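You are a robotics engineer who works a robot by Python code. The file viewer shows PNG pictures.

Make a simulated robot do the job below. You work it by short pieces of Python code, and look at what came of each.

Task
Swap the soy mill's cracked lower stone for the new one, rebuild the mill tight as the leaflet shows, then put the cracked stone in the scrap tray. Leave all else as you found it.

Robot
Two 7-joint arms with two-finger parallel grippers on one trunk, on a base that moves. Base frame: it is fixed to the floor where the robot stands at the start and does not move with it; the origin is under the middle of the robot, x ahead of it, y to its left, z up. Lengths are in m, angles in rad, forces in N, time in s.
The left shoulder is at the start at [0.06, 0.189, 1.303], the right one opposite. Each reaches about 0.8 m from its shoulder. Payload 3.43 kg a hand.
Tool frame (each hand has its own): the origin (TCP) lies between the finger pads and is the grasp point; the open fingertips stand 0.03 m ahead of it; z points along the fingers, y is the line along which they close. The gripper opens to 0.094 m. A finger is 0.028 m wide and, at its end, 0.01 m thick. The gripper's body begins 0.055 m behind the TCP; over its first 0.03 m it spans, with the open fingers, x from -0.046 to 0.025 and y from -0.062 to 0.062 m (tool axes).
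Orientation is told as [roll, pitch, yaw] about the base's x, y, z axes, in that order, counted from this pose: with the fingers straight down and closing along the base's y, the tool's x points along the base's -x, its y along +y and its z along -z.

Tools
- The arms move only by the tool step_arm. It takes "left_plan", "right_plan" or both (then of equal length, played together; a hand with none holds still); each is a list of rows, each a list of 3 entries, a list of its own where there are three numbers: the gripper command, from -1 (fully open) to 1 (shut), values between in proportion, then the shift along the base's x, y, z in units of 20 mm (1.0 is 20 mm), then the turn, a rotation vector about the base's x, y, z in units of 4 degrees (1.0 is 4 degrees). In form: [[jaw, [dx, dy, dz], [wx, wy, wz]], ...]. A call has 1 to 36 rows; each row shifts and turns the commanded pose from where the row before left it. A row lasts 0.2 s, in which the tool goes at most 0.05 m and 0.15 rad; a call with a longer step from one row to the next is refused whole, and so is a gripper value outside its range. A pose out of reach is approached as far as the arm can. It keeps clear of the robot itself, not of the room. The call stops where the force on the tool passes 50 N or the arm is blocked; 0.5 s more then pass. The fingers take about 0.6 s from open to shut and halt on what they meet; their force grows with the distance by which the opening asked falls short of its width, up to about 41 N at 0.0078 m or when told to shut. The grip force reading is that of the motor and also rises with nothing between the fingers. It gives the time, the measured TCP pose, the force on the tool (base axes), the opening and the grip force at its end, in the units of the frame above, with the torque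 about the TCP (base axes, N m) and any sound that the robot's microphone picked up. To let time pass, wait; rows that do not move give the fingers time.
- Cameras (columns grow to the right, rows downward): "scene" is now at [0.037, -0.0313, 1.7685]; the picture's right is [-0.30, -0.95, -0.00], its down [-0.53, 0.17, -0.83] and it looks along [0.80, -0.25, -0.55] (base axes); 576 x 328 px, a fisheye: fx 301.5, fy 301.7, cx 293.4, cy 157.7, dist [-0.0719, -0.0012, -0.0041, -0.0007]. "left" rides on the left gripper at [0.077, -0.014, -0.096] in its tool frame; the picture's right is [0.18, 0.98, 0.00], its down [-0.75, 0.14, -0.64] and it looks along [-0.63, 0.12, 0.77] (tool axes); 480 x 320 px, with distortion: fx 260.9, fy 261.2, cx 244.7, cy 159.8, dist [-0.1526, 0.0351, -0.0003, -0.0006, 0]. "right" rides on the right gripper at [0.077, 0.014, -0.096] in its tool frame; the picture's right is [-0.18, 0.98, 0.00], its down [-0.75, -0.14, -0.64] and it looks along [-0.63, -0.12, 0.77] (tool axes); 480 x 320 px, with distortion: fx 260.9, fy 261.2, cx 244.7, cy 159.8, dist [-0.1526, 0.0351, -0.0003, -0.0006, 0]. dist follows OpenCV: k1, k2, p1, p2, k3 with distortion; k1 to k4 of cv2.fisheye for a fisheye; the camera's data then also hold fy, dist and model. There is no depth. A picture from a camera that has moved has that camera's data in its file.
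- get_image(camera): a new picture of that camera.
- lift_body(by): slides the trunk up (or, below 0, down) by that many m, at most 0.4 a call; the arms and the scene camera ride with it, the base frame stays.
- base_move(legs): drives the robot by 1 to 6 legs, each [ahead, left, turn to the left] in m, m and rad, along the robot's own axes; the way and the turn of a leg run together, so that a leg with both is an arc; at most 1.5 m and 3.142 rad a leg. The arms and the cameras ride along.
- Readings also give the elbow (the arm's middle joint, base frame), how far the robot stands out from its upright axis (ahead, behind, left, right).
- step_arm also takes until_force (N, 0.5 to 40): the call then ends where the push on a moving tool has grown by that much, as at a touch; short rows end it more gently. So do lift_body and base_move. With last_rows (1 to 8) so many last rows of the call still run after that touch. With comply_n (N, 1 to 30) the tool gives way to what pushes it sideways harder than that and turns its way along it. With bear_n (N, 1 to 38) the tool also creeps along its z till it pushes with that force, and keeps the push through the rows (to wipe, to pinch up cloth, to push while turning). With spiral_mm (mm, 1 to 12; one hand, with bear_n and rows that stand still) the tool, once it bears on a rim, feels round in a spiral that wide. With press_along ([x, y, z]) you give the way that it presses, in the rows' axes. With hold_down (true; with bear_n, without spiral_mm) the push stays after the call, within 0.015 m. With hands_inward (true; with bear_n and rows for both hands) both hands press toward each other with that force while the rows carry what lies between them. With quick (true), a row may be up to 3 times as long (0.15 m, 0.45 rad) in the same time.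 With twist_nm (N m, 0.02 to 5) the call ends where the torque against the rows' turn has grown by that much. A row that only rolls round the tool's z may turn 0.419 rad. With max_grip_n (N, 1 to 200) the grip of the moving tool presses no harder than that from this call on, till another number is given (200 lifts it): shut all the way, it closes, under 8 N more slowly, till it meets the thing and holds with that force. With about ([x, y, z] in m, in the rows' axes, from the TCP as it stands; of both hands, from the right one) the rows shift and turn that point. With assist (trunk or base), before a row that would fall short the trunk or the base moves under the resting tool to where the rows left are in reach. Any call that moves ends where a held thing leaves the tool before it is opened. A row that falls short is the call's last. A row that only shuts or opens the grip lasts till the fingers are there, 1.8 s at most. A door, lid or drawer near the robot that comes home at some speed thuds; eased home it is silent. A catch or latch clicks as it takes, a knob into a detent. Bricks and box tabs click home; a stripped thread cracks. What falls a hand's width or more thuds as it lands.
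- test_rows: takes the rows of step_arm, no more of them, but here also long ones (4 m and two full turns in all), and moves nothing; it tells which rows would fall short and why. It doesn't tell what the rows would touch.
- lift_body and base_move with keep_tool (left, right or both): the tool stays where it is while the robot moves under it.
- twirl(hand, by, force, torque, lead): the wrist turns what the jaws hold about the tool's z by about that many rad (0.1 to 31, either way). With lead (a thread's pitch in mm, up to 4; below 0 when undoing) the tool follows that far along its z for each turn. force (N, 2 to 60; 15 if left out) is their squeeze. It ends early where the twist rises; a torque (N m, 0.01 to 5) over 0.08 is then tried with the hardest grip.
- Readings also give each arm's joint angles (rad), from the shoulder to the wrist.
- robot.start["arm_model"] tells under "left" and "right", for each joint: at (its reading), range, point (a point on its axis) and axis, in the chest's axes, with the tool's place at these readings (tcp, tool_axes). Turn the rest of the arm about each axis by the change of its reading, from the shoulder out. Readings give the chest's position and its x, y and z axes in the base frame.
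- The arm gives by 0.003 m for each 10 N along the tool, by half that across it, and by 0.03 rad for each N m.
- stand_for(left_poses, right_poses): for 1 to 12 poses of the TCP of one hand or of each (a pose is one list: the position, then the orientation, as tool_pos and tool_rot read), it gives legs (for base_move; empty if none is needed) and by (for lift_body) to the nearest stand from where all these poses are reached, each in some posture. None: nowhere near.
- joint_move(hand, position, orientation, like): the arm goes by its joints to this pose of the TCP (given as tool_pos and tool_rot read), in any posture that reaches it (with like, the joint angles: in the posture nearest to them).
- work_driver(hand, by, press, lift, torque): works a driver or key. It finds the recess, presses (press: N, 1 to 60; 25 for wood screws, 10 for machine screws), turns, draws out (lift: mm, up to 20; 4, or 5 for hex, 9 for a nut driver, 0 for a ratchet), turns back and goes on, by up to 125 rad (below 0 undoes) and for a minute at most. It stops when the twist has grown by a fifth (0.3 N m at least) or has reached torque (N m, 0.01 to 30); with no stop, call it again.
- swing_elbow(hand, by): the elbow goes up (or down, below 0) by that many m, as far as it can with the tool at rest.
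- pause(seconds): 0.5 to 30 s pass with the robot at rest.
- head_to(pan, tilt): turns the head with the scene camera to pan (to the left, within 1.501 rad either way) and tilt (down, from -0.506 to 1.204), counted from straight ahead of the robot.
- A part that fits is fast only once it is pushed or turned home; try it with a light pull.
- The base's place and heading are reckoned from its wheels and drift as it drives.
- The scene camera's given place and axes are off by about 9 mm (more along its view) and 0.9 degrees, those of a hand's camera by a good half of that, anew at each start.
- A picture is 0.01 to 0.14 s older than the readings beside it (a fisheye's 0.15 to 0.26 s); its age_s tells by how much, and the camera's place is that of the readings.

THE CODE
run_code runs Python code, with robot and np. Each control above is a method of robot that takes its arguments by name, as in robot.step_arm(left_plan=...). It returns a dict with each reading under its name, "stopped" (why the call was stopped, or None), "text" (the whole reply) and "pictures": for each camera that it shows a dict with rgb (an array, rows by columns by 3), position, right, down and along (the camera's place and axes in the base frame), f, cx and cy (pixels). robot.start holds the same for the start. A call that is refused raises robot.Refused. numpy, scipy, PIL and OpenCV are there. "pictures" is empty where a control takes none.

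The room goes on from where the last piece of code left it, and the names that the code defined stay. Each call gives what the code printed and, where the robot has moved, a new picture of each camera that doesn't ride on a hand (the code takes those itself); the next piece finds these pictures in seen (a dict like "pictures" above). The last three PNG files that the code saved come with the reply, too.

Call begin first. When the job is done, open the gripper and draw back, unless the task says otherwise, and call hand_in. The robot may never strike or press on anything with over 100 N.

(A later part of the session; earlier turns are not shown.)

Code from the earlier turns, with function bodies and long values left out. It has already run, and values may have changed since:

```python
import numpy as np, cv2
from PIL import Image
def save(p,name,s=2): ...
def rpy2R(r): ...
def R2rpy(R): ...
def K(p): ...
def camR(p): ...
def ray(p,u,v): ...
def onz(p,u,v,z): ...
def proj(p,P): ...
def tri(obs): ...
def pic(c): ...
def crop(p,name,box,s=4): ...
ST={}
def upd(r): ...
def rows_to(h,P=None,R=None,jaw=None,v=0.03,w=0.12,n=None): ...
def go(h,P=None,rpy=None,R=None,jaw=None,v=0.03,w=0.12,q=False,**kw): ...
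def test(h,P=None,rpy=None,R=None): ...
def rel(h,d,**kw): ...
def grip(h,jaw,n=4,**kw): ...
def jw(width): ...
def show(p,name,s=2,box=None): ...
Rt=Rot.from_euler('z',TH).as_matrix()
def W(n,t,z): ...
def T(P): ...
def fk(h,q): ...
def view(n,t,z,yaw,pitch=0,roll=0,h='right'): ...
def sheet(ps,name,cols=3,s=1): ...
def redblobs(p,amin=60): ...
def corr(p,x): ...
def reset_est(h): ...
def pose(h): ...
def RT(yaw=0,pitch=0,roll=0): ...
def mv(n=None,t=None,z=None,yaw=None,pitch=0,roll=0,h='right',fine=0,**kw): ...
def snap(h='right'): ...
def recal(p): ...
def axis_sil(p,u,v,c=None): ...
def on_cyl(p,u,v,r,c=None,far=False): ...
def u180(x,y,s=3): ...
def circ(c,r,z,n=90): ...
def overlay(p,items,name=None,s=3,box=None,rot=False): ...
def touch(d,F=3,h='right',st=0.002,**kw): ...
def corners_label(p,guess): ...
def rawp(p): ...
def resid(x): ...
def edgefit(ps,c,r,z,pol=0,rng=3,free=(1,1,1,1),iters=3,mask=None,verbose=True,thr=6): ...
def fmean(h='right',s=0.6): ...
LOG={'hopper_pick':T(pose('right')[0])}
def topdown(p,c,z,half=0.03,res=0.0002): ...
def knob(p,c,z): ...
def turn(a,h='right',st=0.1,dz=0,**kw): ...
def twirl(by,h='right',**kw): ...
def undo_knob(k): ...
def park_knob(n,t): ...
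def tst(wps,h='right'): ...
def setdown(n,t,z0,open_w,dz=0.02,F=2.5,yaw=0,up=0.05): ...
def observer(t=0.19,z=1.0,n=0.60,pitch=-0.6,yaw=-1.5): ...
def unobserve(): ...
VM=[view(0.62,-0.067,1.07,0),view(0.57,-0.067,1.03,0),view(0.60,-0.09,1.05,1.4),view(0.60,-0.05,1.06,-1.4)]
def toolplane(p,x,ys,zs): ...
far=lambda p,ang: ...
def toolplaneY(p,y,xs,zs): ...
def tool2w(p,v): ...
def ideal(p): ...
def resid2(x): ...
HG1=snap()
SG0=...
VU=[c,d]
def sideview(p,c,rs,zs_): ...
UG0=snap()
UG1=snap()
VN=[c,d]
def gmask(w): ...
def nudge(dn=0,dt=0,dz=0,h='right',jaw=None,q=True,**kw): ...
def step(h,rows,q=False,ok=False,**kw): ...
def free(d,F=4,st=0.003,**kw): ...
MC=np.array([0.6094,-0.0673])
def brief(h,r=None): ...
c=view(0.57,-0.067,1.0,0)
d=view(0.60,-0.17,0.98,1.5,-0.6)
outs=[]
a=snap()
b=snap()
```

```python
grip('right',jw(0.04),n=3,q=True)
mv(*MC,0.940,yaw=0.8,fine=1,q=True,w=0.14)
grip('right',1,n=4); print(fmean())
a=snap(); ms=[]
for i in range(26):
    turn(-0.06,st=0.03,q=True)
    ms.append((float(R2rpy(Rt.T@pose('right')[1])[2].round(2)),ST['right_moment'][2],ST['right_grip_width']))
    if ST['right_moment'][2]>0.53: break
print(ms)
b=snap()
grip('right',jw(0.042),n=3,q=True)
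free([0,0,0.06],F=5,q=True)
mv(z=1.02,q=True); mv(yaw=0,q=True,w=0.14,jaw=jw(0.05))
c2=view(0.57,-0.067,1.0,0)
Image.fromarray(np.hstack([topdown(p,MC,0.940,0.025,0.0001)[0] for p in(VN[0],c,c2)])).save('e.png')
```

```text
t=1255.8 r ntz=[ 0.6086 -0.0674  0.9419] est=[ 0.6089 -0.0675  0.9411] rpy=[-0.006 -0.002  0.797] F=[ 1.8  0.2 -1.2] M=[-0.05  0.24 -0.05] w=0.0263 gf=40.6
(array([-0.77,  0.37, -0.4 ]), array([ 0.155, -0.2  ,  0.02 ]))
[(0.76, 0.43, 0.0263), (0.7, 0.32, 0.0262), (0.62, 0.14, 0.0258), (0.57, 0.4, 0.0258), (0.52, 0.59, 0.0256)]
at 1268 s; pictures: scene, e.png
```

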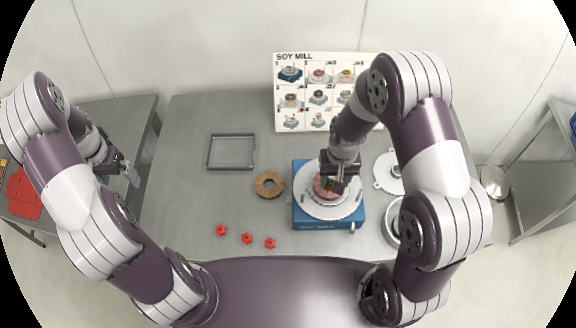

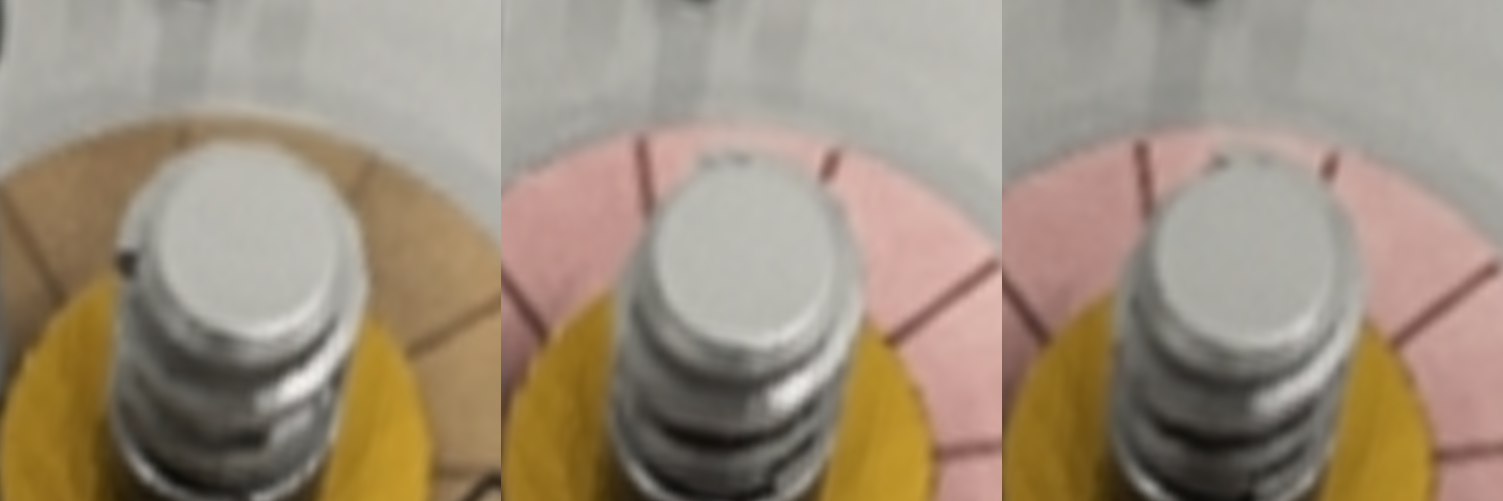

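```python
mv(z=1.02,q=True)
mv(0.50,-0.33,1.02,q=True,jaw=jw(0.06))
V1=view(0.49,-0.335,0.93,0)
GM=gmask(0.06)
x=edgefit([V1],(0.4957,-0.3315),0.0292,0.8055,pol=0,rng=3,free=(1,1,1,0))
x2=edgefit([V1],x[:2],0.0497,0.8055,pol=0,rng=2,free=(1,1,1,0))
hh=edgefit([V1],(0.4957,-0.334),0.0835,0.8365,pol=1,rng=3,free=(1,1,1,0))
US=(x[:2]+x2[:2])/2
mv(US[0],US[1]-0.038,0.85,yaw=0,jaw=jw(0.031),fine=2,v=0.02)
a=snap(); GM=gmask(0.031)
y=edgefit([a],US,0.0292,0.8055,pol=0,rng=3,free=(1,1,1,0))
Image.fromarray(np.hstack([overlay(p,[circ(f[:2],f[2],f[3]) for f in fs],s=2) for p,fs in((V1,(x,x2,hh)),(a,(y,)))])).save('e.png')
```

```text
fit c,r,z [ 0.4951 -0.3312  0.0293  0.8055] n 114 med 0.25
fit c,r,z [ 0.4953 -0.3317  0.0498  0.8055] n 82 med 0.23
fit c,r,z [ 0.496  -0.3334  0.0829  0.8365] n 66 med 0.23
t=1276.1 r ntz=[ 0.4967 -0.3707  0.8509] est=[ 0.4957 -0.3699  0.8503] rpy=[ 0.001 -0.002 -0.003] F=[ 0.7 -1.   0. ] M=[ 0.03 -0.04 -0.01] w=0.0306 gf=0.0
fit c,r,z [ 0.4962 -0.3311  0.0291  0.8055] n 93 med 0.27
at 1276 s; pictures: scene, e.png
```

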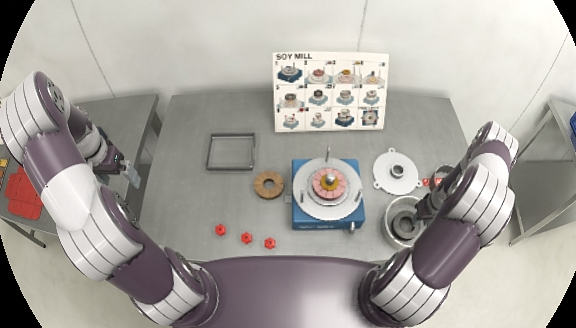

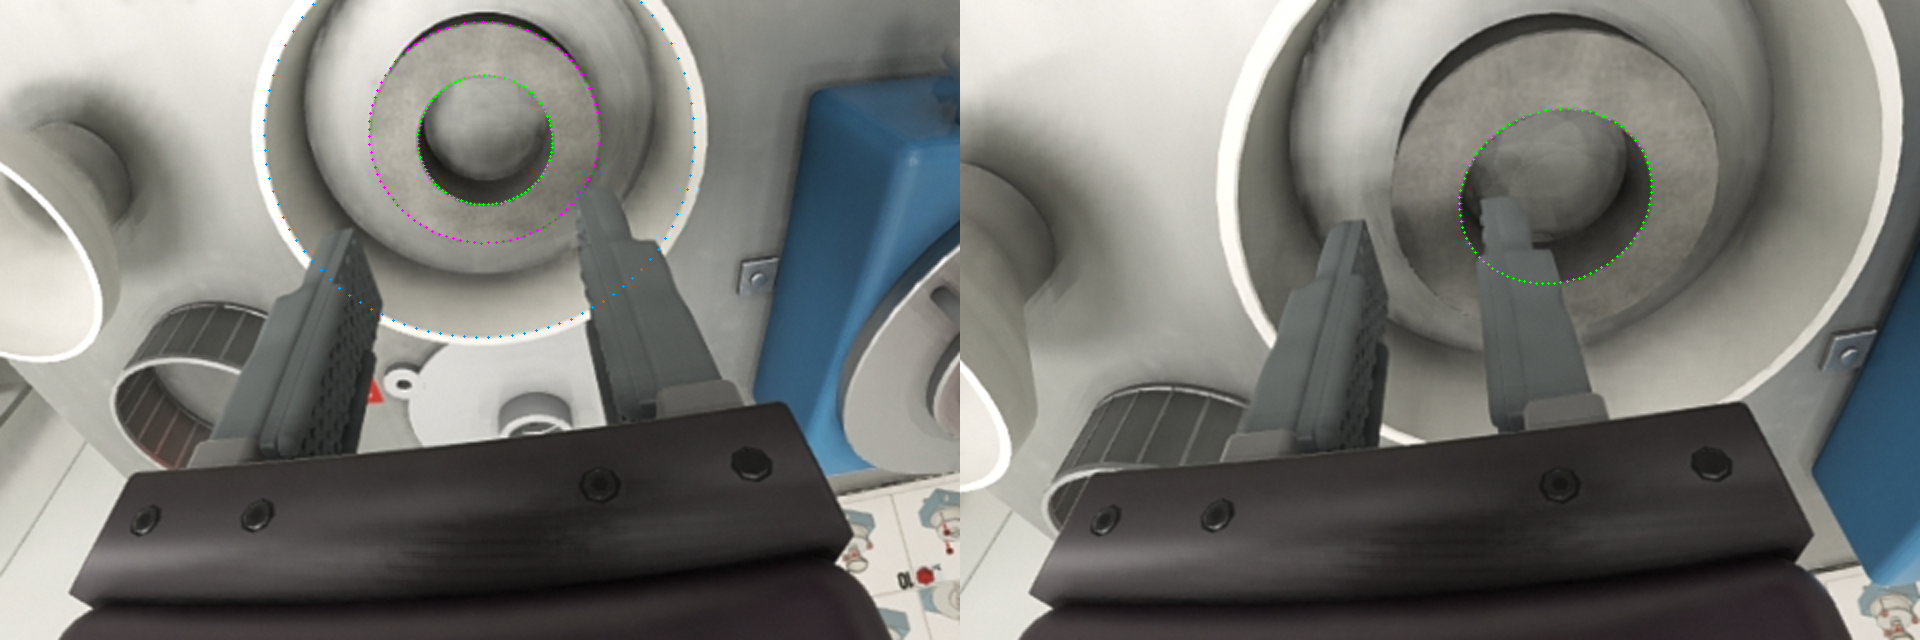

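```python
free([0,0,0.828-T(pose('right')[0])[2]],F=3,st=0.0015)
grip('right',1,n=4); print(fmean())
assert ST['right_grip_width']>0.02
LOG['up_pick2']=T(pose('right')[0]); zs_=LOG['up_pick2'][2]+0.1178; print('expected seat',zs_)
free([0,0,0.07],F=8,st=0.004,q=True)
UG2=snap()
mv(z=1.03,q=True,v=0.02)
mv(MC[0],MC[1]-0.0383,1.03,yaw=0,q=True,v=0.015)
mv(MC[0],MC[1]-0.0383,1.0,yaw=0,fine=2,v=0.015)
a=snap()
free([0,0,-0.036],F=3,st=0.002)
b=snap()
sheet([UG1,UG2,a,b],'e.png',2,1.7)
```

```text
t=1279.4 r ntz=[ 0.4952 -0.3686  0.8277] est=[ 0.4955 -0.3694  0.8279] rpy=[ 0.001 -0.003 -0.003] F=[-0.   0.3 -1. ] M=[-0.05 -0.02  0.  ] w=0.0306 gf=0.0
t=1280.6 r ntz=[ 0.495  -0.3686  0.8279] est=[ 0.4953 -0.3691  0.8279] rpy=[ 0.001 -0.002  0.004] F=[ 0.6 -0.2  0.2] M=[ 0.02  0.06 -0.03] w=0.0235 gf=41.3
(array([ 0.07, -0.5 , -0.6 ]), array([0.19 , 0.003, 0.02 ]))
expected seat 0.9456967500000001
t=1294.1 r ntz=[ 0.6081 -0.1066  1.0004] est=[ 0.6089 -0.106   1.0001] rpy=[-0.002  0.002 -0.   ] F=[ 0.6  0.3 -3.3] M=[-0.13 -0.    0.  ] w=0.0235 gf=41.6
t=1298.0 r ntz=[ 0.6085 -0.1057  0.9649] est=[ 0.6088 -0.1059  0.9644] rpy=[-0.002  0.002 -0.   ] F=[ 0.1  0.1 -4.2] M=[-0.14 -0.01  0.02] w=0.0235 gf=41.2
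at 1298 s; pictures: scene, e.png
```

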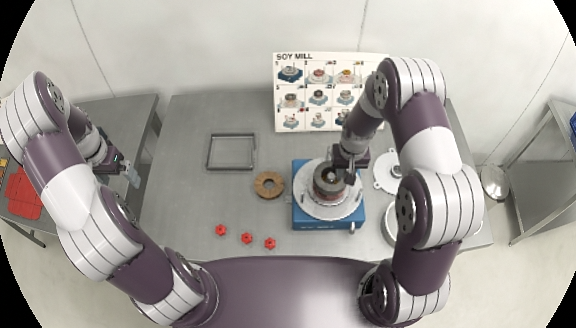

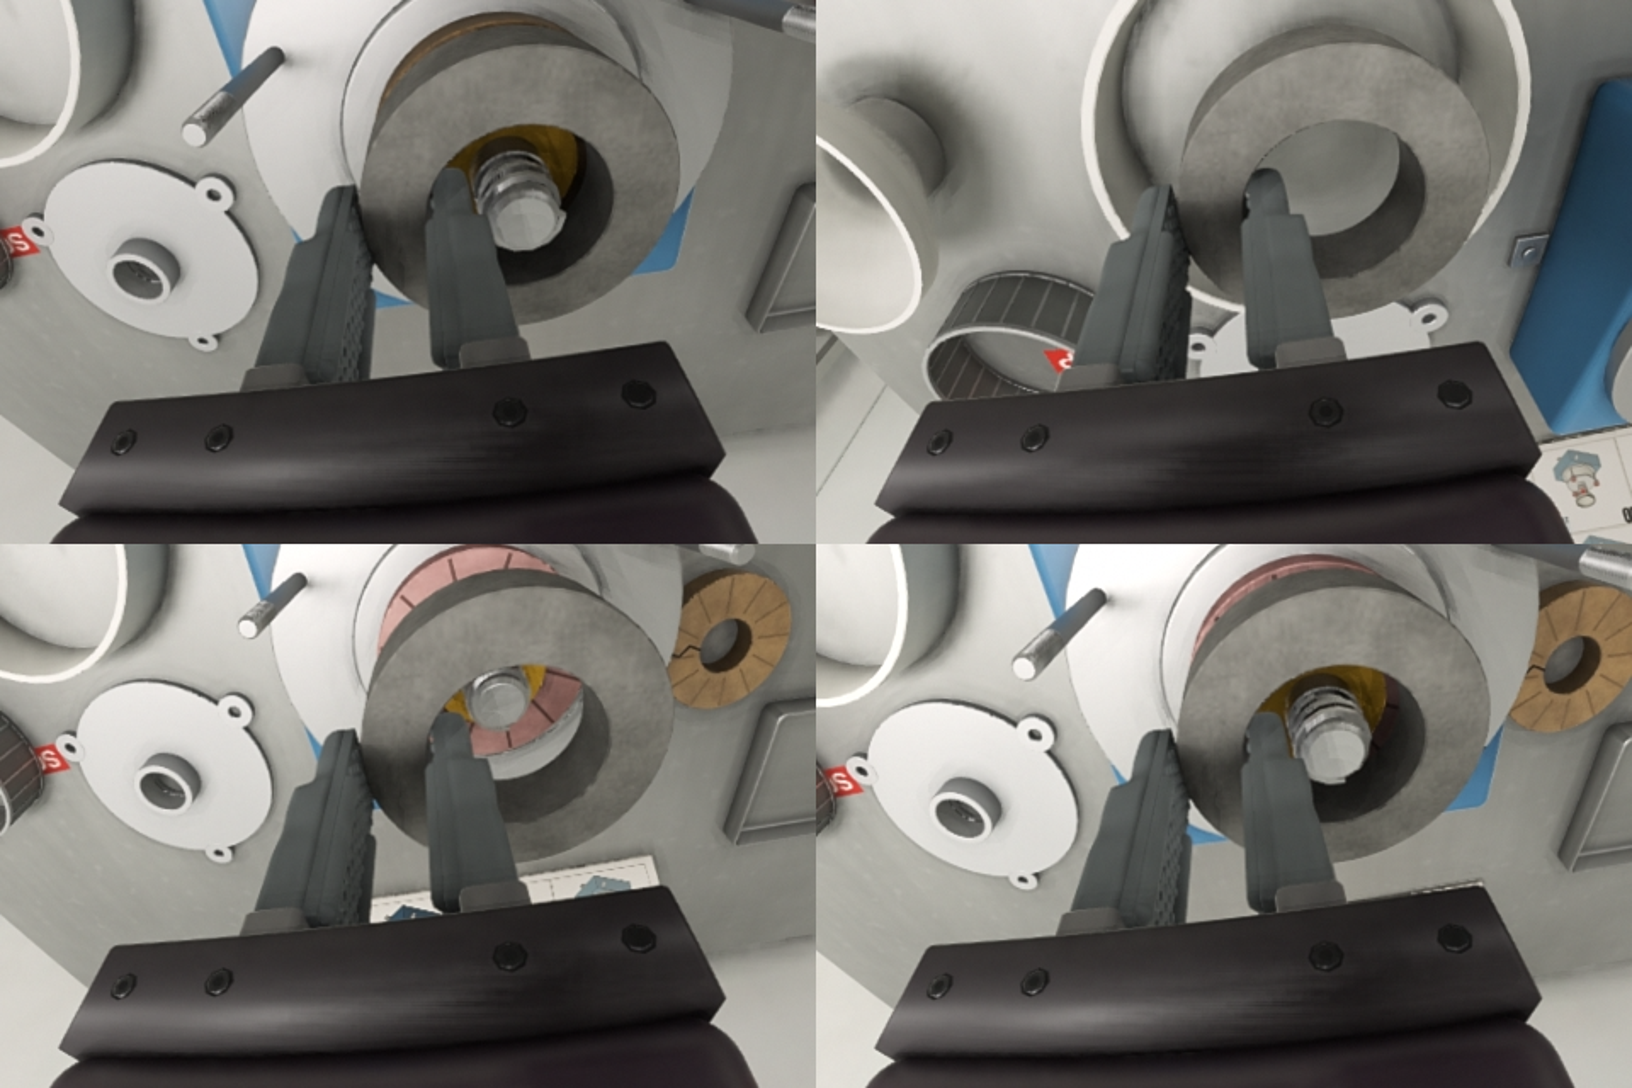

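```python
nudge(dn=0.0005,dt=0.0003)
r=touch([0,0,-0.023],F=3.5,st=0.001); print(fmean())
b=snap(); sheet([UG0,b],'e.png',2,1.7)
```

```text
t=1303.0 r ntz=[ 0.6098 -0.1047  0.9479] est=[ 0.6098 -0.1047  0.9479] rpy=[-0.002  0.002 -0.   ] F=[ 0.9  0.4 -3.3] M=[-0.09  0.   -0.01] w=0.0235 gf=40.5 STOP:stopped in row 20 (right hand): the force on the tool changed by as much as was asked; the commanded pose now 
(array([ 0.1,  1.2, -3.4]), array([-0.126, -0.034,  0.01 ]))
at 1304 s; pictures: scene, e.png
```

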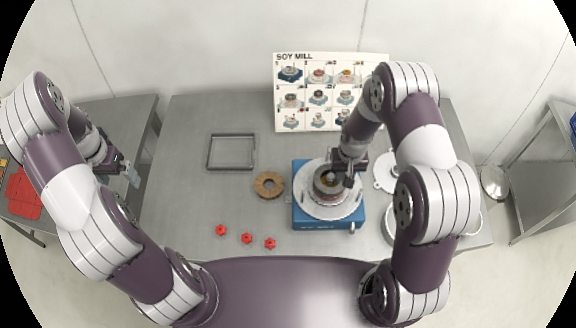

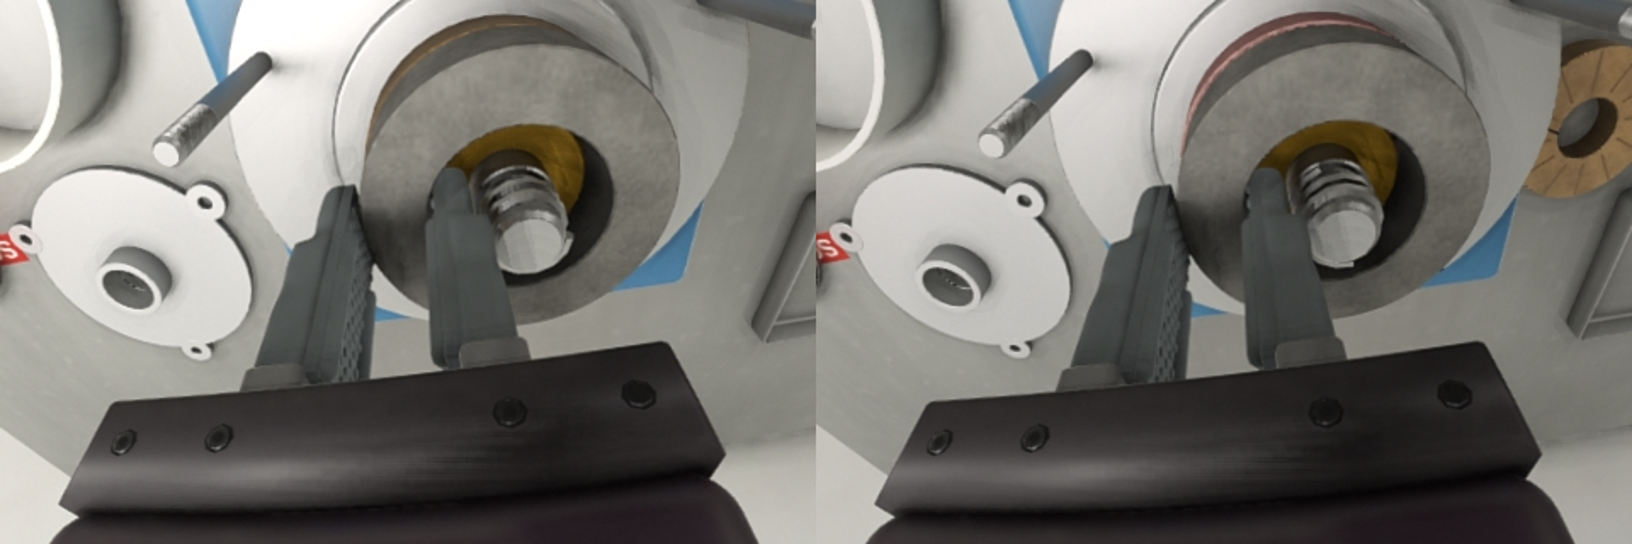

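```python
nudge(dt=-0.0006,dn=-0.0003)
for i in range(3):
    nudge(dz=-0.0008,q=False)
    if ST['right_force'][2]>1: break
print(fmean())
```

```text
t=1304.4 r ntz=[ 0.6096 -0.107   0.9467] est=[ 0.6095 -0.1064  0.9468] rpy=[-0.001  0.    -0.   ] F=[ 0.5  0.4 -1.8] M=[-0.07 -0.06 -0.04] w=0.0235 gf=41.4
t=1304.7 r ntz=[ 0.6097 -0.1072  0.9465] est=[ 0.6096 -0.1067  0.9461] rpy=[-0.001 -0.001 -0.   ] F=[-0.  -1.1  0.6] M=[-0.14  0.11  0.  ] w=0.0235 gf=40.9
t=1305.0 r ntz=[ 0.6094 -0.1072  0.9465] est=[ 0.6095 -0.1069  0.9457] rpy=[-0.001 -0.001 -0.   ] F=[-2.6  1.9  2.5] M=[-0.12 -0.04  0.05] w=0.0235 gf=40.8
(array([ 0.38, -0.18,  1.1 ]), array([ 0.071, -0.081, -0.06 ]))
at 1306 s; pictures: scene
```

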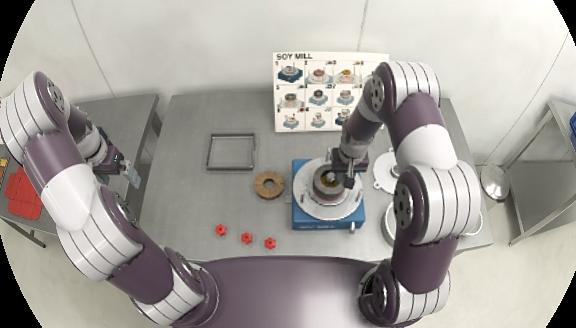

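```python
nudge(dz=0.0004)
grip('right',jw(0.0272),n=4); print(fmean())
free([0,0,0.045],F=5,st=0.002)
mv(z=1.02,q=True); grip('right',jw(0.05),n=2,q=True)
c=view(0.57,-0.067,1.02,0)
mv(0.60,-0.16,1.03,yaw=1.0,pitch=-0.2,q=True)
d=view(0.60,-0.17,0.99,1.5,-0.55)
GM=gmask(0.05)
f6=edgefit([c],MC,0.029,0.9235,pol=1,rng=3,free=(1,1,1,0))
outs=[]
for p in (VU[1],d):
    im=sideview(p,MC,np.arange(-0.07,0.07,0.00016),np.arange(0.96,0.83,-0.00016)).copy()
    for k in np.arange(0,1400,100)/1.6:
        im[min(int(k),len(im)-1),::4]=(0,255,0); im[::4,int(k)]=(0,255,0)
    outs.append(im)
Image.fromarray(np.hstack(outs)).save('e2.png')
```

```text
t=1307.4 r ntz=[ 0.6091 -0.1052  0.9461] est=[ 0.6093 -0.1064  0.9462] rpy=[-0.005  0.003 -0.002] F=[ 0.1  1.  -1. ] M=[-0.    0.04 -0.02] w=0.0272 gf=0.0
(array([-0.23, -1.46,  0.6 ]), array([-0.016,  0.016,  0.02 ]))
t=1313.0 r ntz=[ 0.6089 -0.1039  0.9915] est=[ 0.6091 -0.1049  0.9914] rpy=[-0.005  0.001 -0.002] F=[-0.4 -0.3  0.6] M=[-0.02  0.    0.  ] w=0.0272 gf=0.0
fit c,r,z [ 0.6095 -0.0684  0.0291  0.9235] n 105 med 0.24
at 1320 s; pictures: scene, e2.png
```

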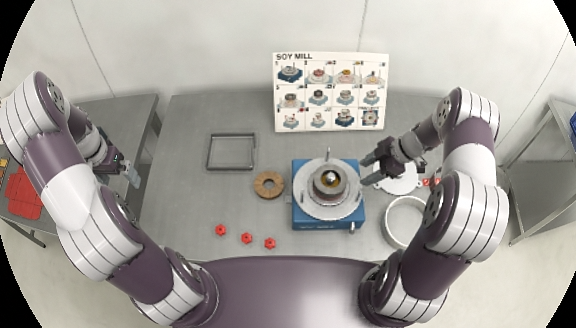

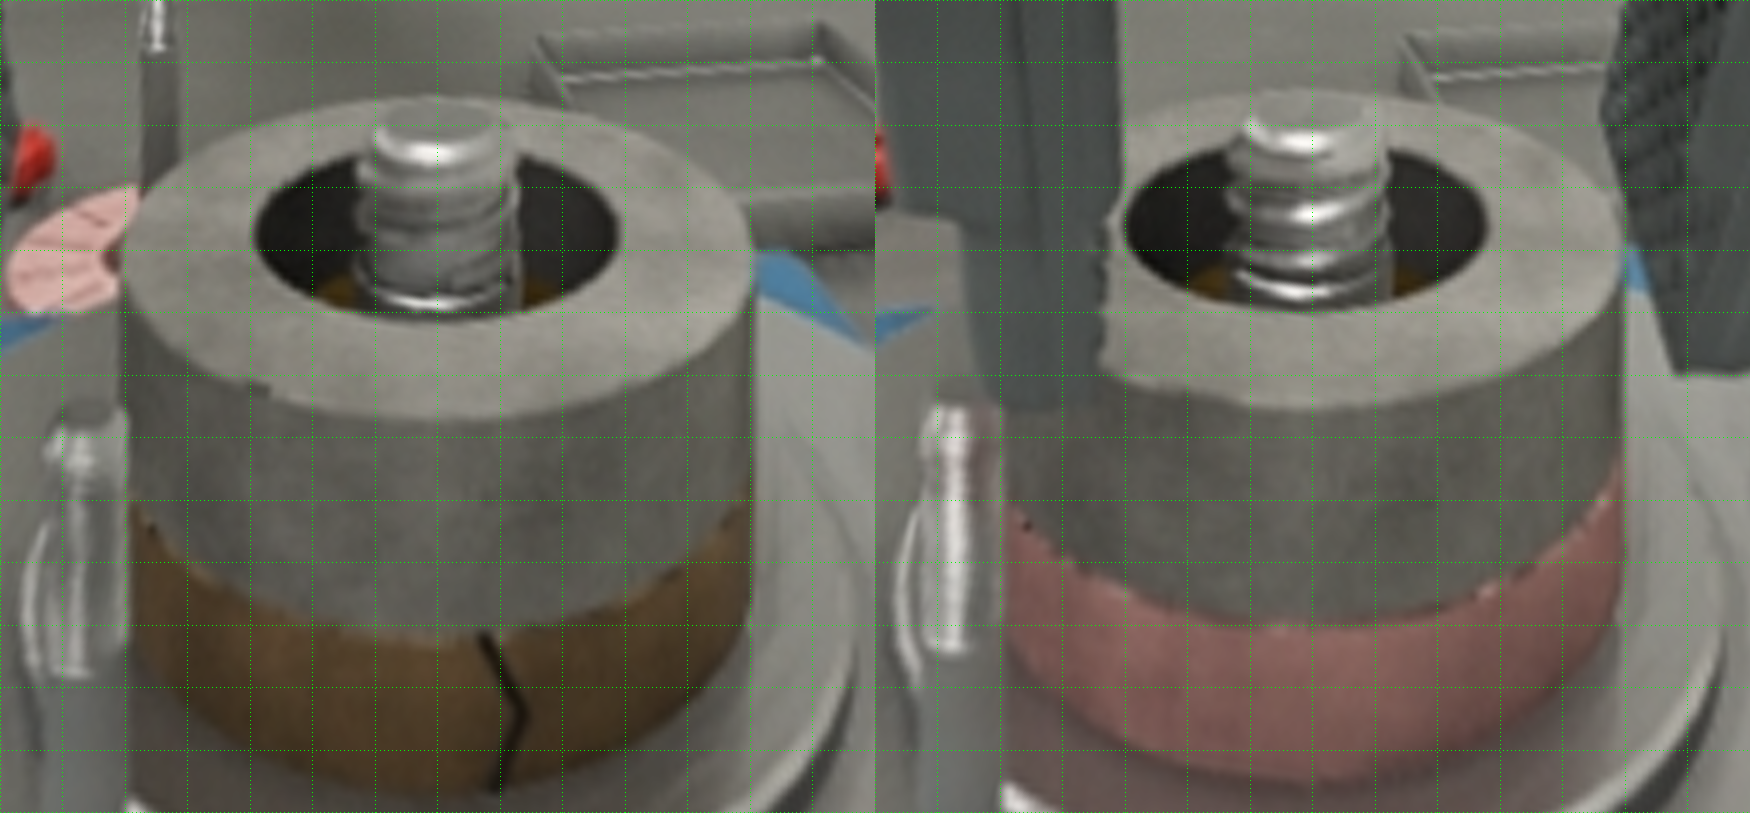

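```python
mv(0.60,-0.22,1.03,yaw=0.8,pitch=-0.1,q=True)
mv(0.60,-0.42,1.0,yaw=0,q=True,jaw=jw(0.016))
V1=view(0.60,-0.48,0.93,0)
GM=gmask(0.016)
x=edgefit([V1],(0.6359,-0.5285),0.066,0.8315,pol=1,rng=4,free=(1,1,1,0))
mv(x[0],x[1]+0.0666,0.875,yaw=0,fine=2,v=0.02)
a=snap()
y=edgefit([a],x[:2],0.066,0.8315,pol=1,rng=4,free=(1,1,1,0))
Image.fromarray(np.hstack([overlay(p,[circ(f[:2],f[2],f[3]) for f in fs],s=2) for p,fs in((V1,(x,)),(a,(y,)))])).save('e.png')
```

```text
fit c,r,z [ 0.6357 -0.5288  0.0653  0.8315] n 72 med 0.22
t=1329.1 r ntz=[ 0.6357 -0.4626  0.8751] est=[ 0.6357 -0.4623  0.875 ] rpy=[0.001 0.002 0.002] F=[-0.  -0.5 -0.8] M=[-0.03  0.01  0.  ] w=0.0166 gf=0.1
fit c,r,z [ 0.6361 -0.5277  0.0652  0.8315] n 95 med 0.24
at 1329 s; pictures: scene, e.png
```

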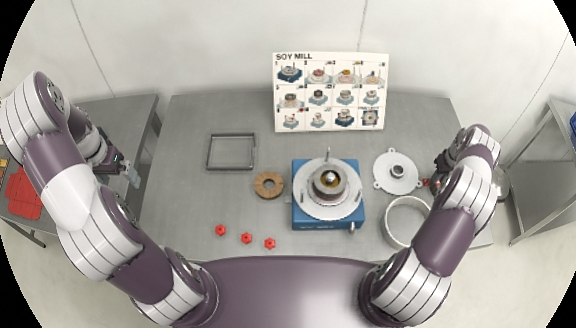

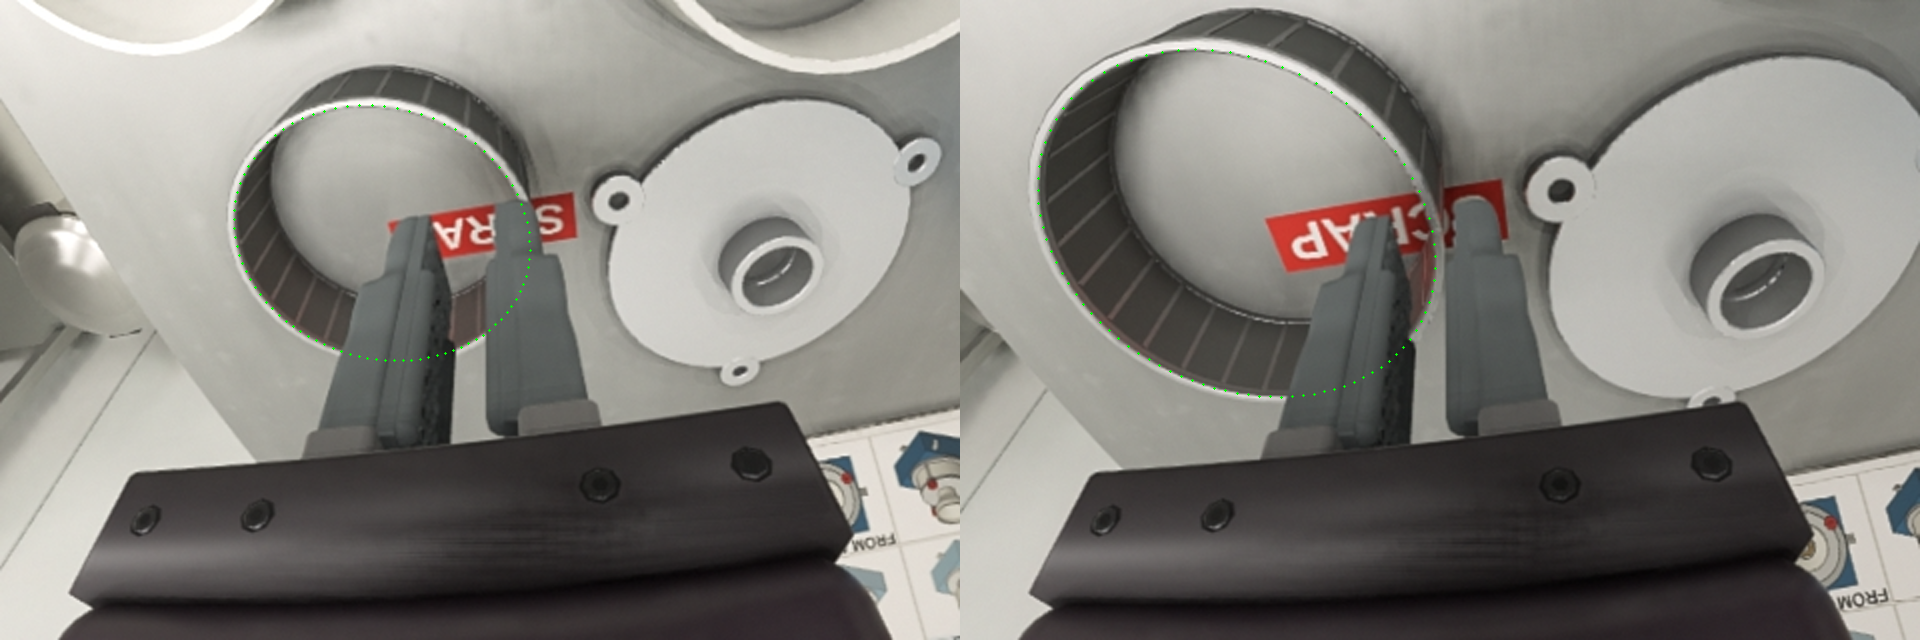

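```python
nudge(dt=0.0004)
free([0,0,0.843-T(pose('right')[0])[2]],F=3,st=0.002)
grip('right',1,n=4); print(fmean())
assert ST['right_grip_width']>0.003
LOG['sieve_pick2']=T(pose('right')[0]); print('expected seat',LOG['sieve_pick2'][2]+0.0897)
free([0,0,0.03],F=6,st=0.004,q=True)
mv(z=0.98,q=True,v=0.02)
mv(0.62,-0.30,1.045,q=True,v=0.02)
mv(MC[0],MC[1]+0.0666,1.045,yaw=0,q=True,v=0.02)
mv(MC[0],MC[1]+0.0666,1.0,yaw=0,fine=2,v=0.012)
a=snap(); GM=gmask(0.0043)
for p in (SG0,a):
    tp=T(p['tp']); x=edgefit([p],(tp[0],tp[1]-0.0666),0.0653,tp[2]-0.0115,pol=1,rng=4,free=(1,1,0,0),verbose=False); print('in hand',(x[:2]-tp[:2]).round(4))
sheet([SG0,a],'e.png',2,1.7)
```

```text
t=1332.8 r ntz=[ 0.6373 -0.4602  0.8432] est=[ 0.6362 -0.4615  0.8431] rpy=[0.003 0.002 0.002] F=[-0.8  0.1 -0.2] M=[0.01 0.   0.01] w=0.0166 gf=0.0
t=1334.0 r ntz=[ 0.6373 -0.4605  0.8434] est=[ 0.6366 -0.4611  0.8432] rpy=[-0.006  0.     0.004] F=[ 0.8 -1.   0.9] M=[ 0.06 -0.02  0.01] w=0.0045 gf=41.1
(array([ 0.26, -0.12, -0.2 ]), array([ 0.051, -0.024, -0.04 ]))
expected seat 0.9328855
t=1346.8 r ntz=[ 0.6087 -0.0008  1.    ] est=[ 0.6092 -0.0007  1.    ] rpy=[-0.005 -0.001  0.001] F=[ 0.4 -0.8 -1.1] M=[0.09 0.02 0.01] w=0.0045 gf=41.1
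in hand [-0.0006 -0.0659]
in hand [ 0.0002 -0.0642]
at 1347 s; pictures: scene, e.png
```

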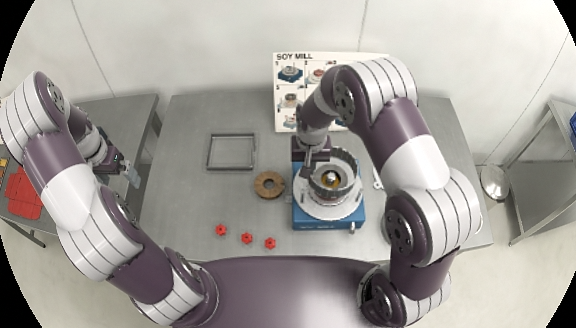

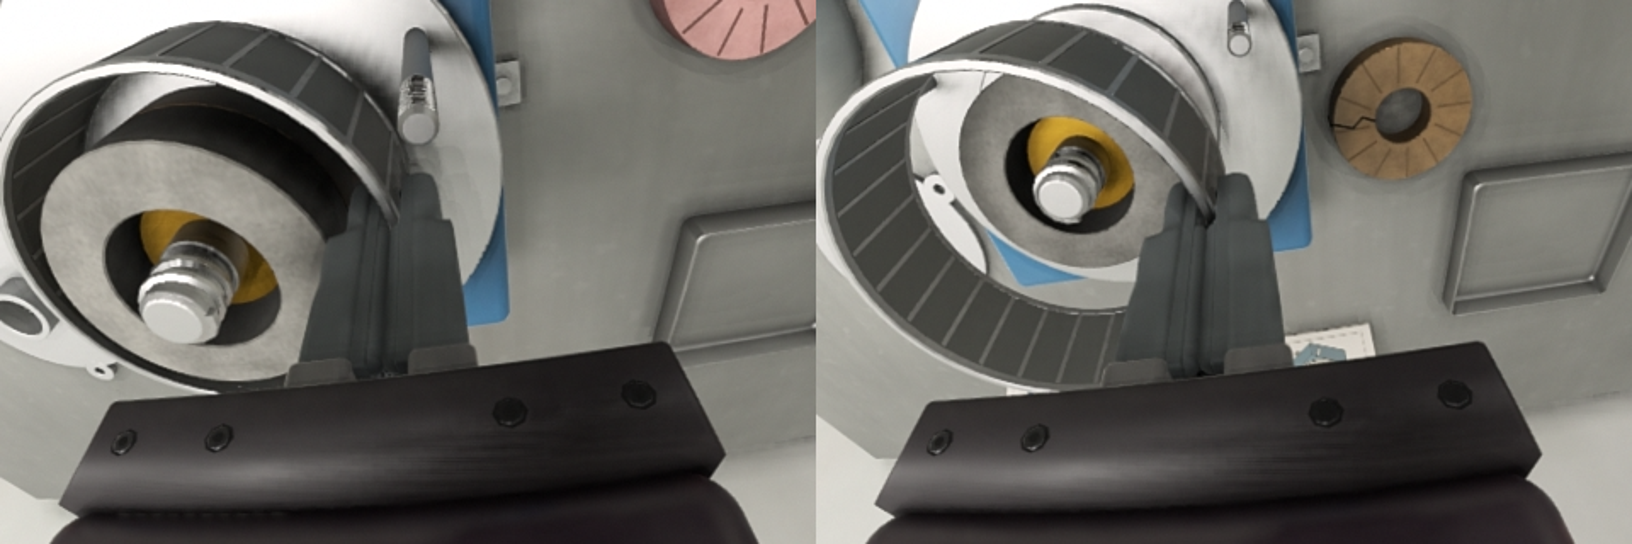

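```python
mv(MC[0],MC[1]+0.0658,1.0,yaw=0,roll=-0.004,q=True)
free([0,0,-0.05],F=3,st=0.003)
r=touch([0,0,-0.022],F=3,st=0.001); print(fmean())
b=snap(); sheet([SG0,b],'e.png',2,1.7)
```

```text
t=1351.1 r ntz=[ 0.6109 -0.0027  0.951 ] est=[ 0.6105 -0.0023  0.9504] rpy=[-0.003  0.     0.001] F=[-1.  -0.5 -1.3] M=[ 0.12 -0.04 -0.02] w=0.0045 gf=40.7
t=1355.1 r ntz=[ 0.6107 -0.0024  0.9348] est=[ 0.6107 -0.0024  0.9348] rpy=[-0.001  0.     0.002] F=[ 0.   0.2 -1.8] M=[ 0.1  -0.02  0.01] w=0.0045 gf=40.6 STOP:stopped in row 17 (right hand): the force on the tool changed by as much as was asked; the commanded pose now 
(array([-0.23,  0.66, -1.5 ]), array([ 0.12 ,  0.021, -0.03 ]))
at 1356 s; pictures: scene, e.png
```

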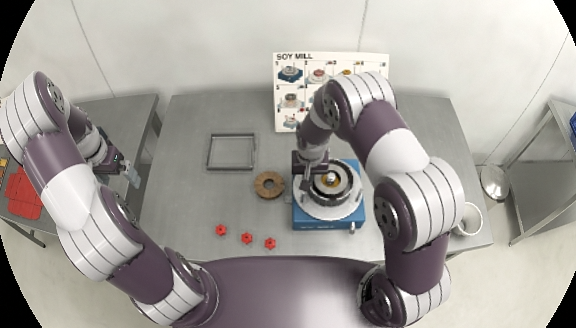

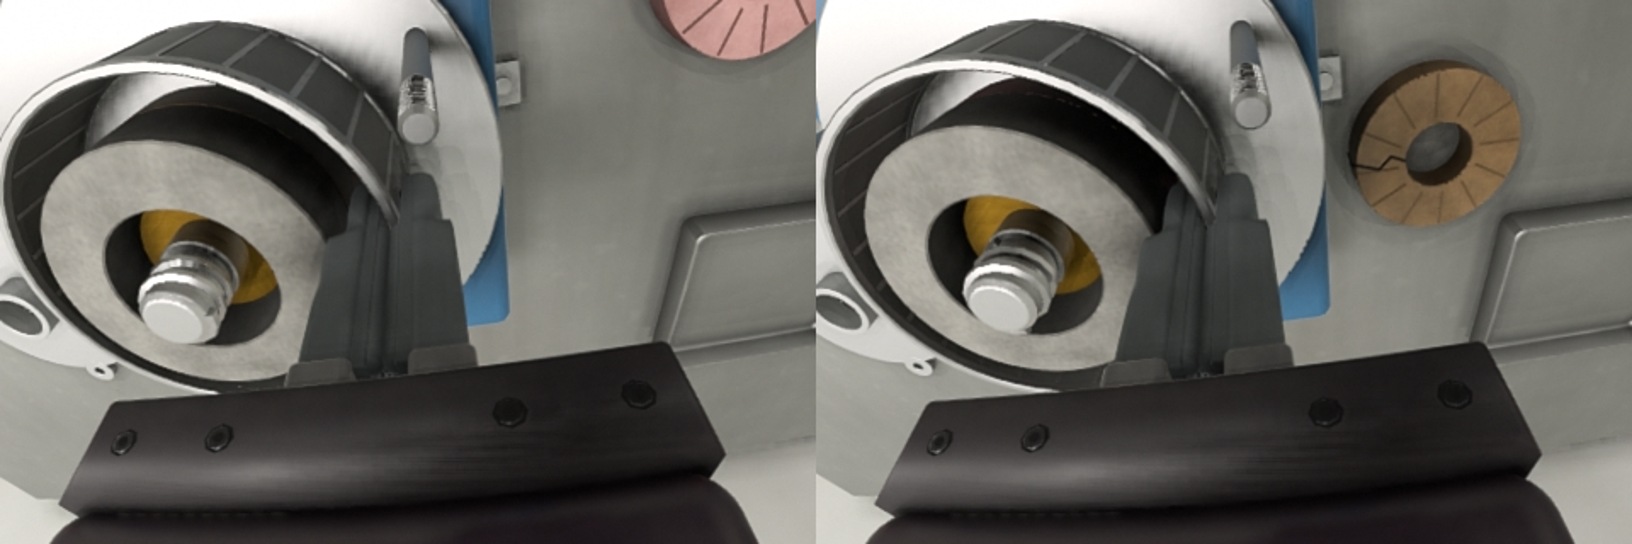

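```python
nudge(dn=-0.0013,dt=0.0012)
nudge(dz=-0.0015,q=False)
grip('right',jw(0.0085),n=4); print(fmean())
free([0,0,0.04],F=4,st=0.002)
mv(z=1.03,q=True); grip('right',jw(0.06),n=2,q=True)
VX=[view(0.57,-0.067,1.03,0),view(0.60,-0.09,1.05,1.4)]
GM=gmask(0.06)
f3=edgefit(VX,MC,0.066,0.92,pol=1,rng=4)
f3o=edgefit(VM[1:3],MC,0.066,0.92,pol=1,rng=4)
Image.fromarray(np.hstack([overlay(p,[circ(f3[:2],f3[2],f3[3])],s=4,box=(130,0,350,195)) for p in VX])).save('e.png')
```

```text
t=1356.8 r ntz=[0.609  0.0001 0.934 ] est=[ 0.6095 -0.0006  0.9338] rpy=[-0.003  0.     0.002] F=[-0.2 -0.5 -1.7] M=[0.09 0.02 0.  ] w=0.0045 gf=40.9
t=1358.2 r ntz=[0.6092 0.0003 0.9345] est=[ 0.6094 -0.0003  0.934 ] rpy=[ 0.002 -0.001  0.002] F=[-0.2 -0.2  0. ] M=[-0.02 -0.04 -0.01] w=0.0085 gf=0.1
(array([-0.08,  1.14, -0.2 ]), array([-0.007,  0.019,  0.   ]))
t=1363.3 r ntz=[ 0.6093 -0.0006  0.9745] est=[ 0.6093 -0.0005  0.9743] rpy=[ 0.002 -0.001  0.002] F=[ 0.6 -0.3 -0.1] M=[0.04 0.03 0.01] w=0.0085 gf=0.0
fit c,r,z [ 0.6101 -0.0677  0.0656  0.9212] n 174 med 0.25
fit c,r,z [ 0.6092 -0.0673  0.0661  0.9195] n 178 med 0.28
at 1370 s; pictures: scene, e.png
```

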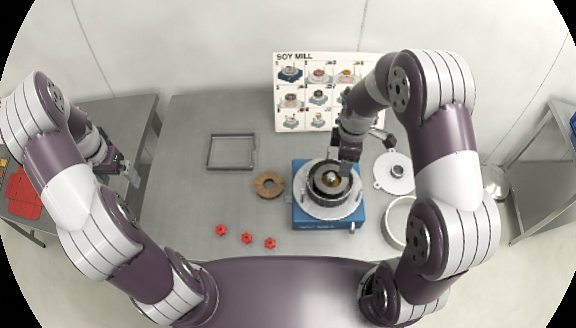

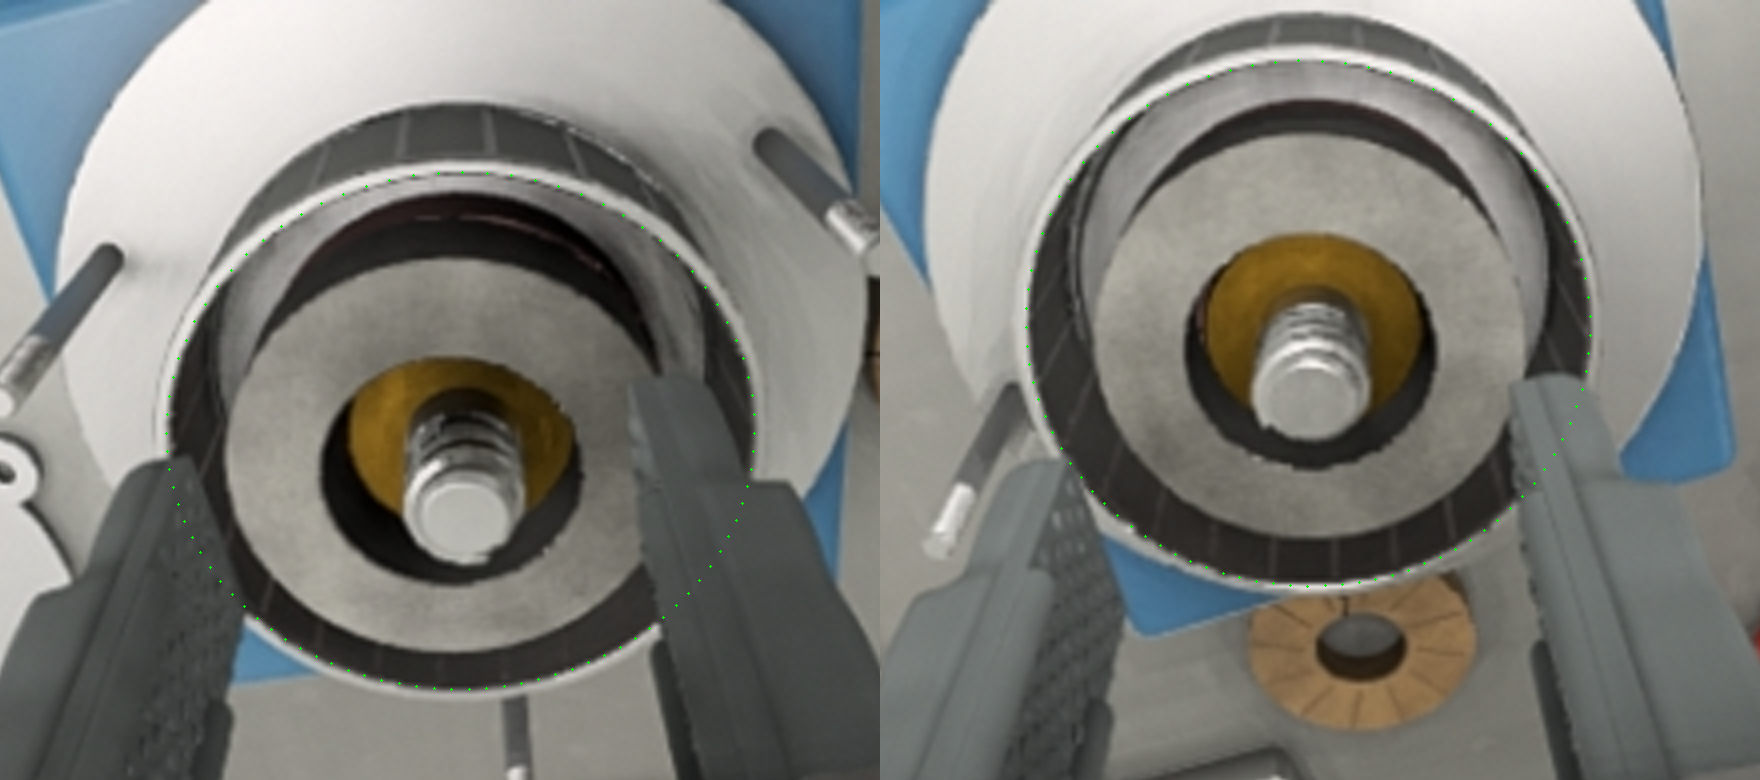

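```python
mv(0.56,-0.25,1.04,yaw=0,q=True,w=0.14,jaw=jw(0.016))
V1=view(0.50,-0.36,0.96,0)
GM=gmask(0.016)
x=edgefit([V1],(0.4957,-0.334),0.0835,0.8365,pol=1,rng=4,free=(1,1,1,0))
mv(x[0],x[1]-0.0855,0.88,yaw=0,fine=2,v=0.02)
a=snap()
y=edgefit([a],x[:2],0.0832,0.8365,pol=1,rng=4,free=(1,1,0,0))
Image.fromarray(np.hstack([overlay(p,[circ(f[:2],f[2],f[3]) for f in fs],s=2) for p,fs in((V1,(x,)),(a,(y,)))])).save('e.png')
```

```text
fit c,r,z [ 0.4963 -0.3335  0.0825  0.8365] n 59 med 0.22
t=1377.6 r ntz=[ 0.4975 -0.4188  0.8802] est=[ 0.4967 -0.4189  0.8801] rpy=[-0.003 -0.004 -0.004] F=[ 0.2  0.4 -0.2] M=[ 0.03 -0.01  0.01] w=0.0158 gf=0.0
fit c,r,z [ 0.4955 -0.3344  0.0832  0.8365] n 48 med 0.71
at 1378 s; pictures: scene, e.png
```

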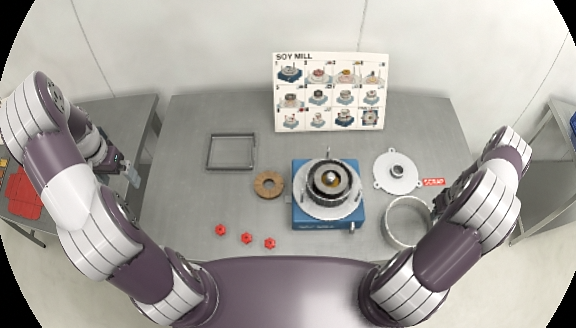

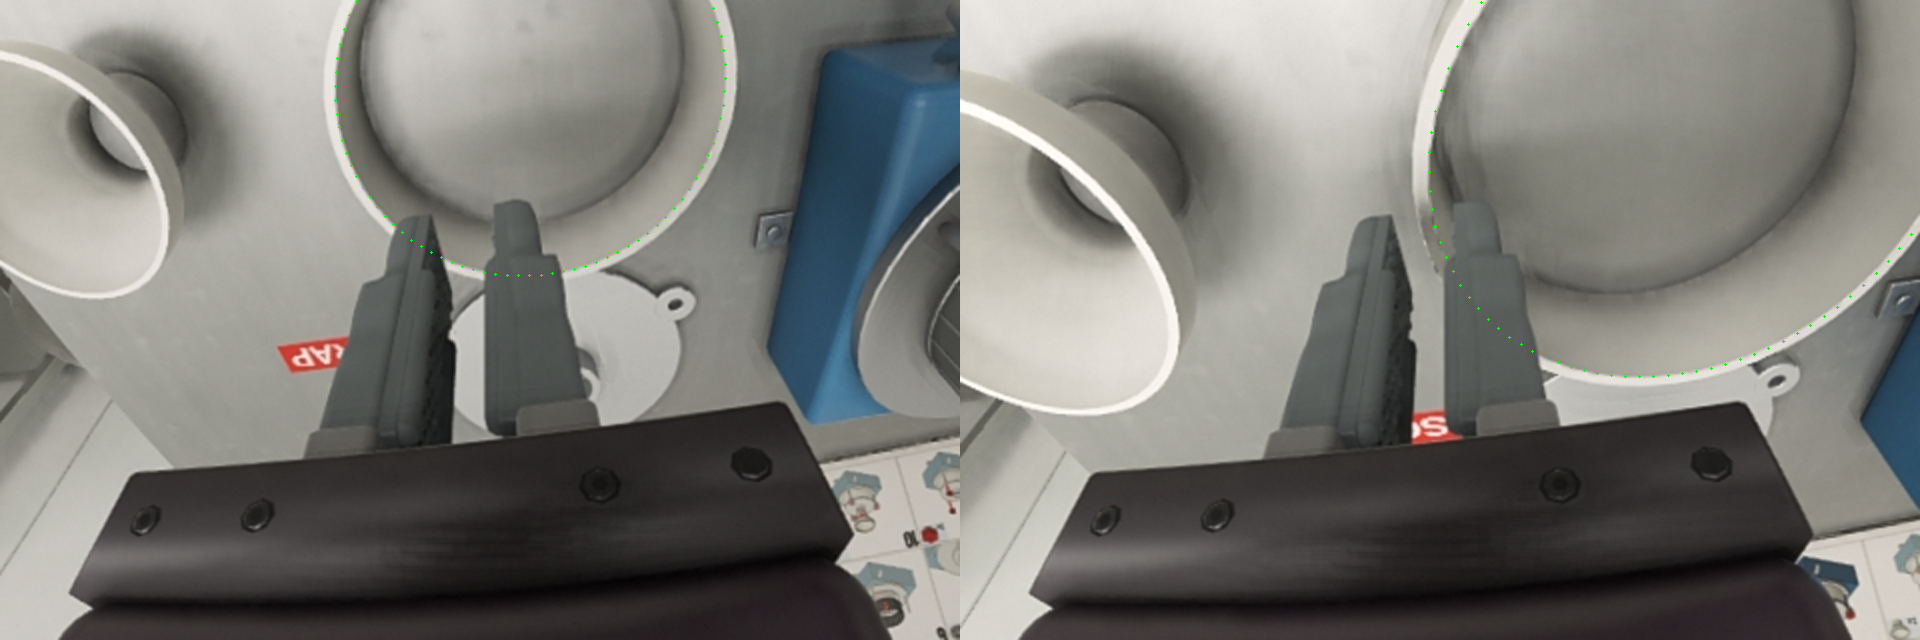

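```python
nudge(dn=-0.0008,dt=-0.0005)
free([0,0,0.8435-T(pose('right')[0])[2]],F=3,st=0.002)
grip('right',1,n=4); print(fmean())
assert ST['right_grip_width']>0.003
LOG['hou_pick2']=T(pose('right')[0]); print('expected seat',LOG['hou_pick2'][2]+0.0893)
free([0,0,0.03],F=6,st=0.004,q=True)
mv(z=1.05,q=True,v=0.02)
mv(MC[0],MC[1]-0.0858,1.05,yaw=0,q=True,v=0.02)
mv(MC[0],MC[1]-0.0858,1.028,yaw=0,fine=2,v=0.012)
a=snap(); 
observer(0.19,1.0,n=0.60,pitch=-0.65)
o=snap('left')
sheet([HG1,a,o['rgb'][::-1,::-1]],'e.png',2,1.7)
```

```text
t=1382.2 r ntz=[ 0.4955 -0.4195  0.8461] est=[ 0.4958 -0.4193  0.8444] rpy=[-0.003 -0.004 -0.004] F=[0.2 0.2 0.2] M=[-0.01  0.01 -0.01] w=0.0158 gf=0.1
t=1383.4 r ntz=[ 0.4962 -0.4185  0.8447] est=[ 0.4959 -0.419   0.8445] rpy=[-0.002 -0.003 -0.002] F=[-0.1  0.8 -0.5] M=[0.13 0.   0.02] w=0.0055 gf=41.0
(array([-0.53,  1.19,  0.3 ]), array([ 0.142, -0.13 ,  0.01 ]))
expected seat 0.9338115000000002
t=1393.3 r ntz=[ 0.6098 -0.1525  1.0283] est=[ 0.6095 -0.1529  1.0281] rpy=[0.002 0.001 0.001] F=[ 0.1  0.8 -1.1] M=[-0.13 -0.    0.  ] w=0.0055 gf=40.6
t=1397.4 l ntz=[0.5981 0.1903 0.9985] est=[0.5988 0.1902 0.9991] rpy=[ 0.011 -0.652 -1.501] F=[ 1.2 -0.5  0.4] M=[0.01 0.   0.03] w=0.094 gf=0.0
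at 1397 s; pictures: scene, e.png
```

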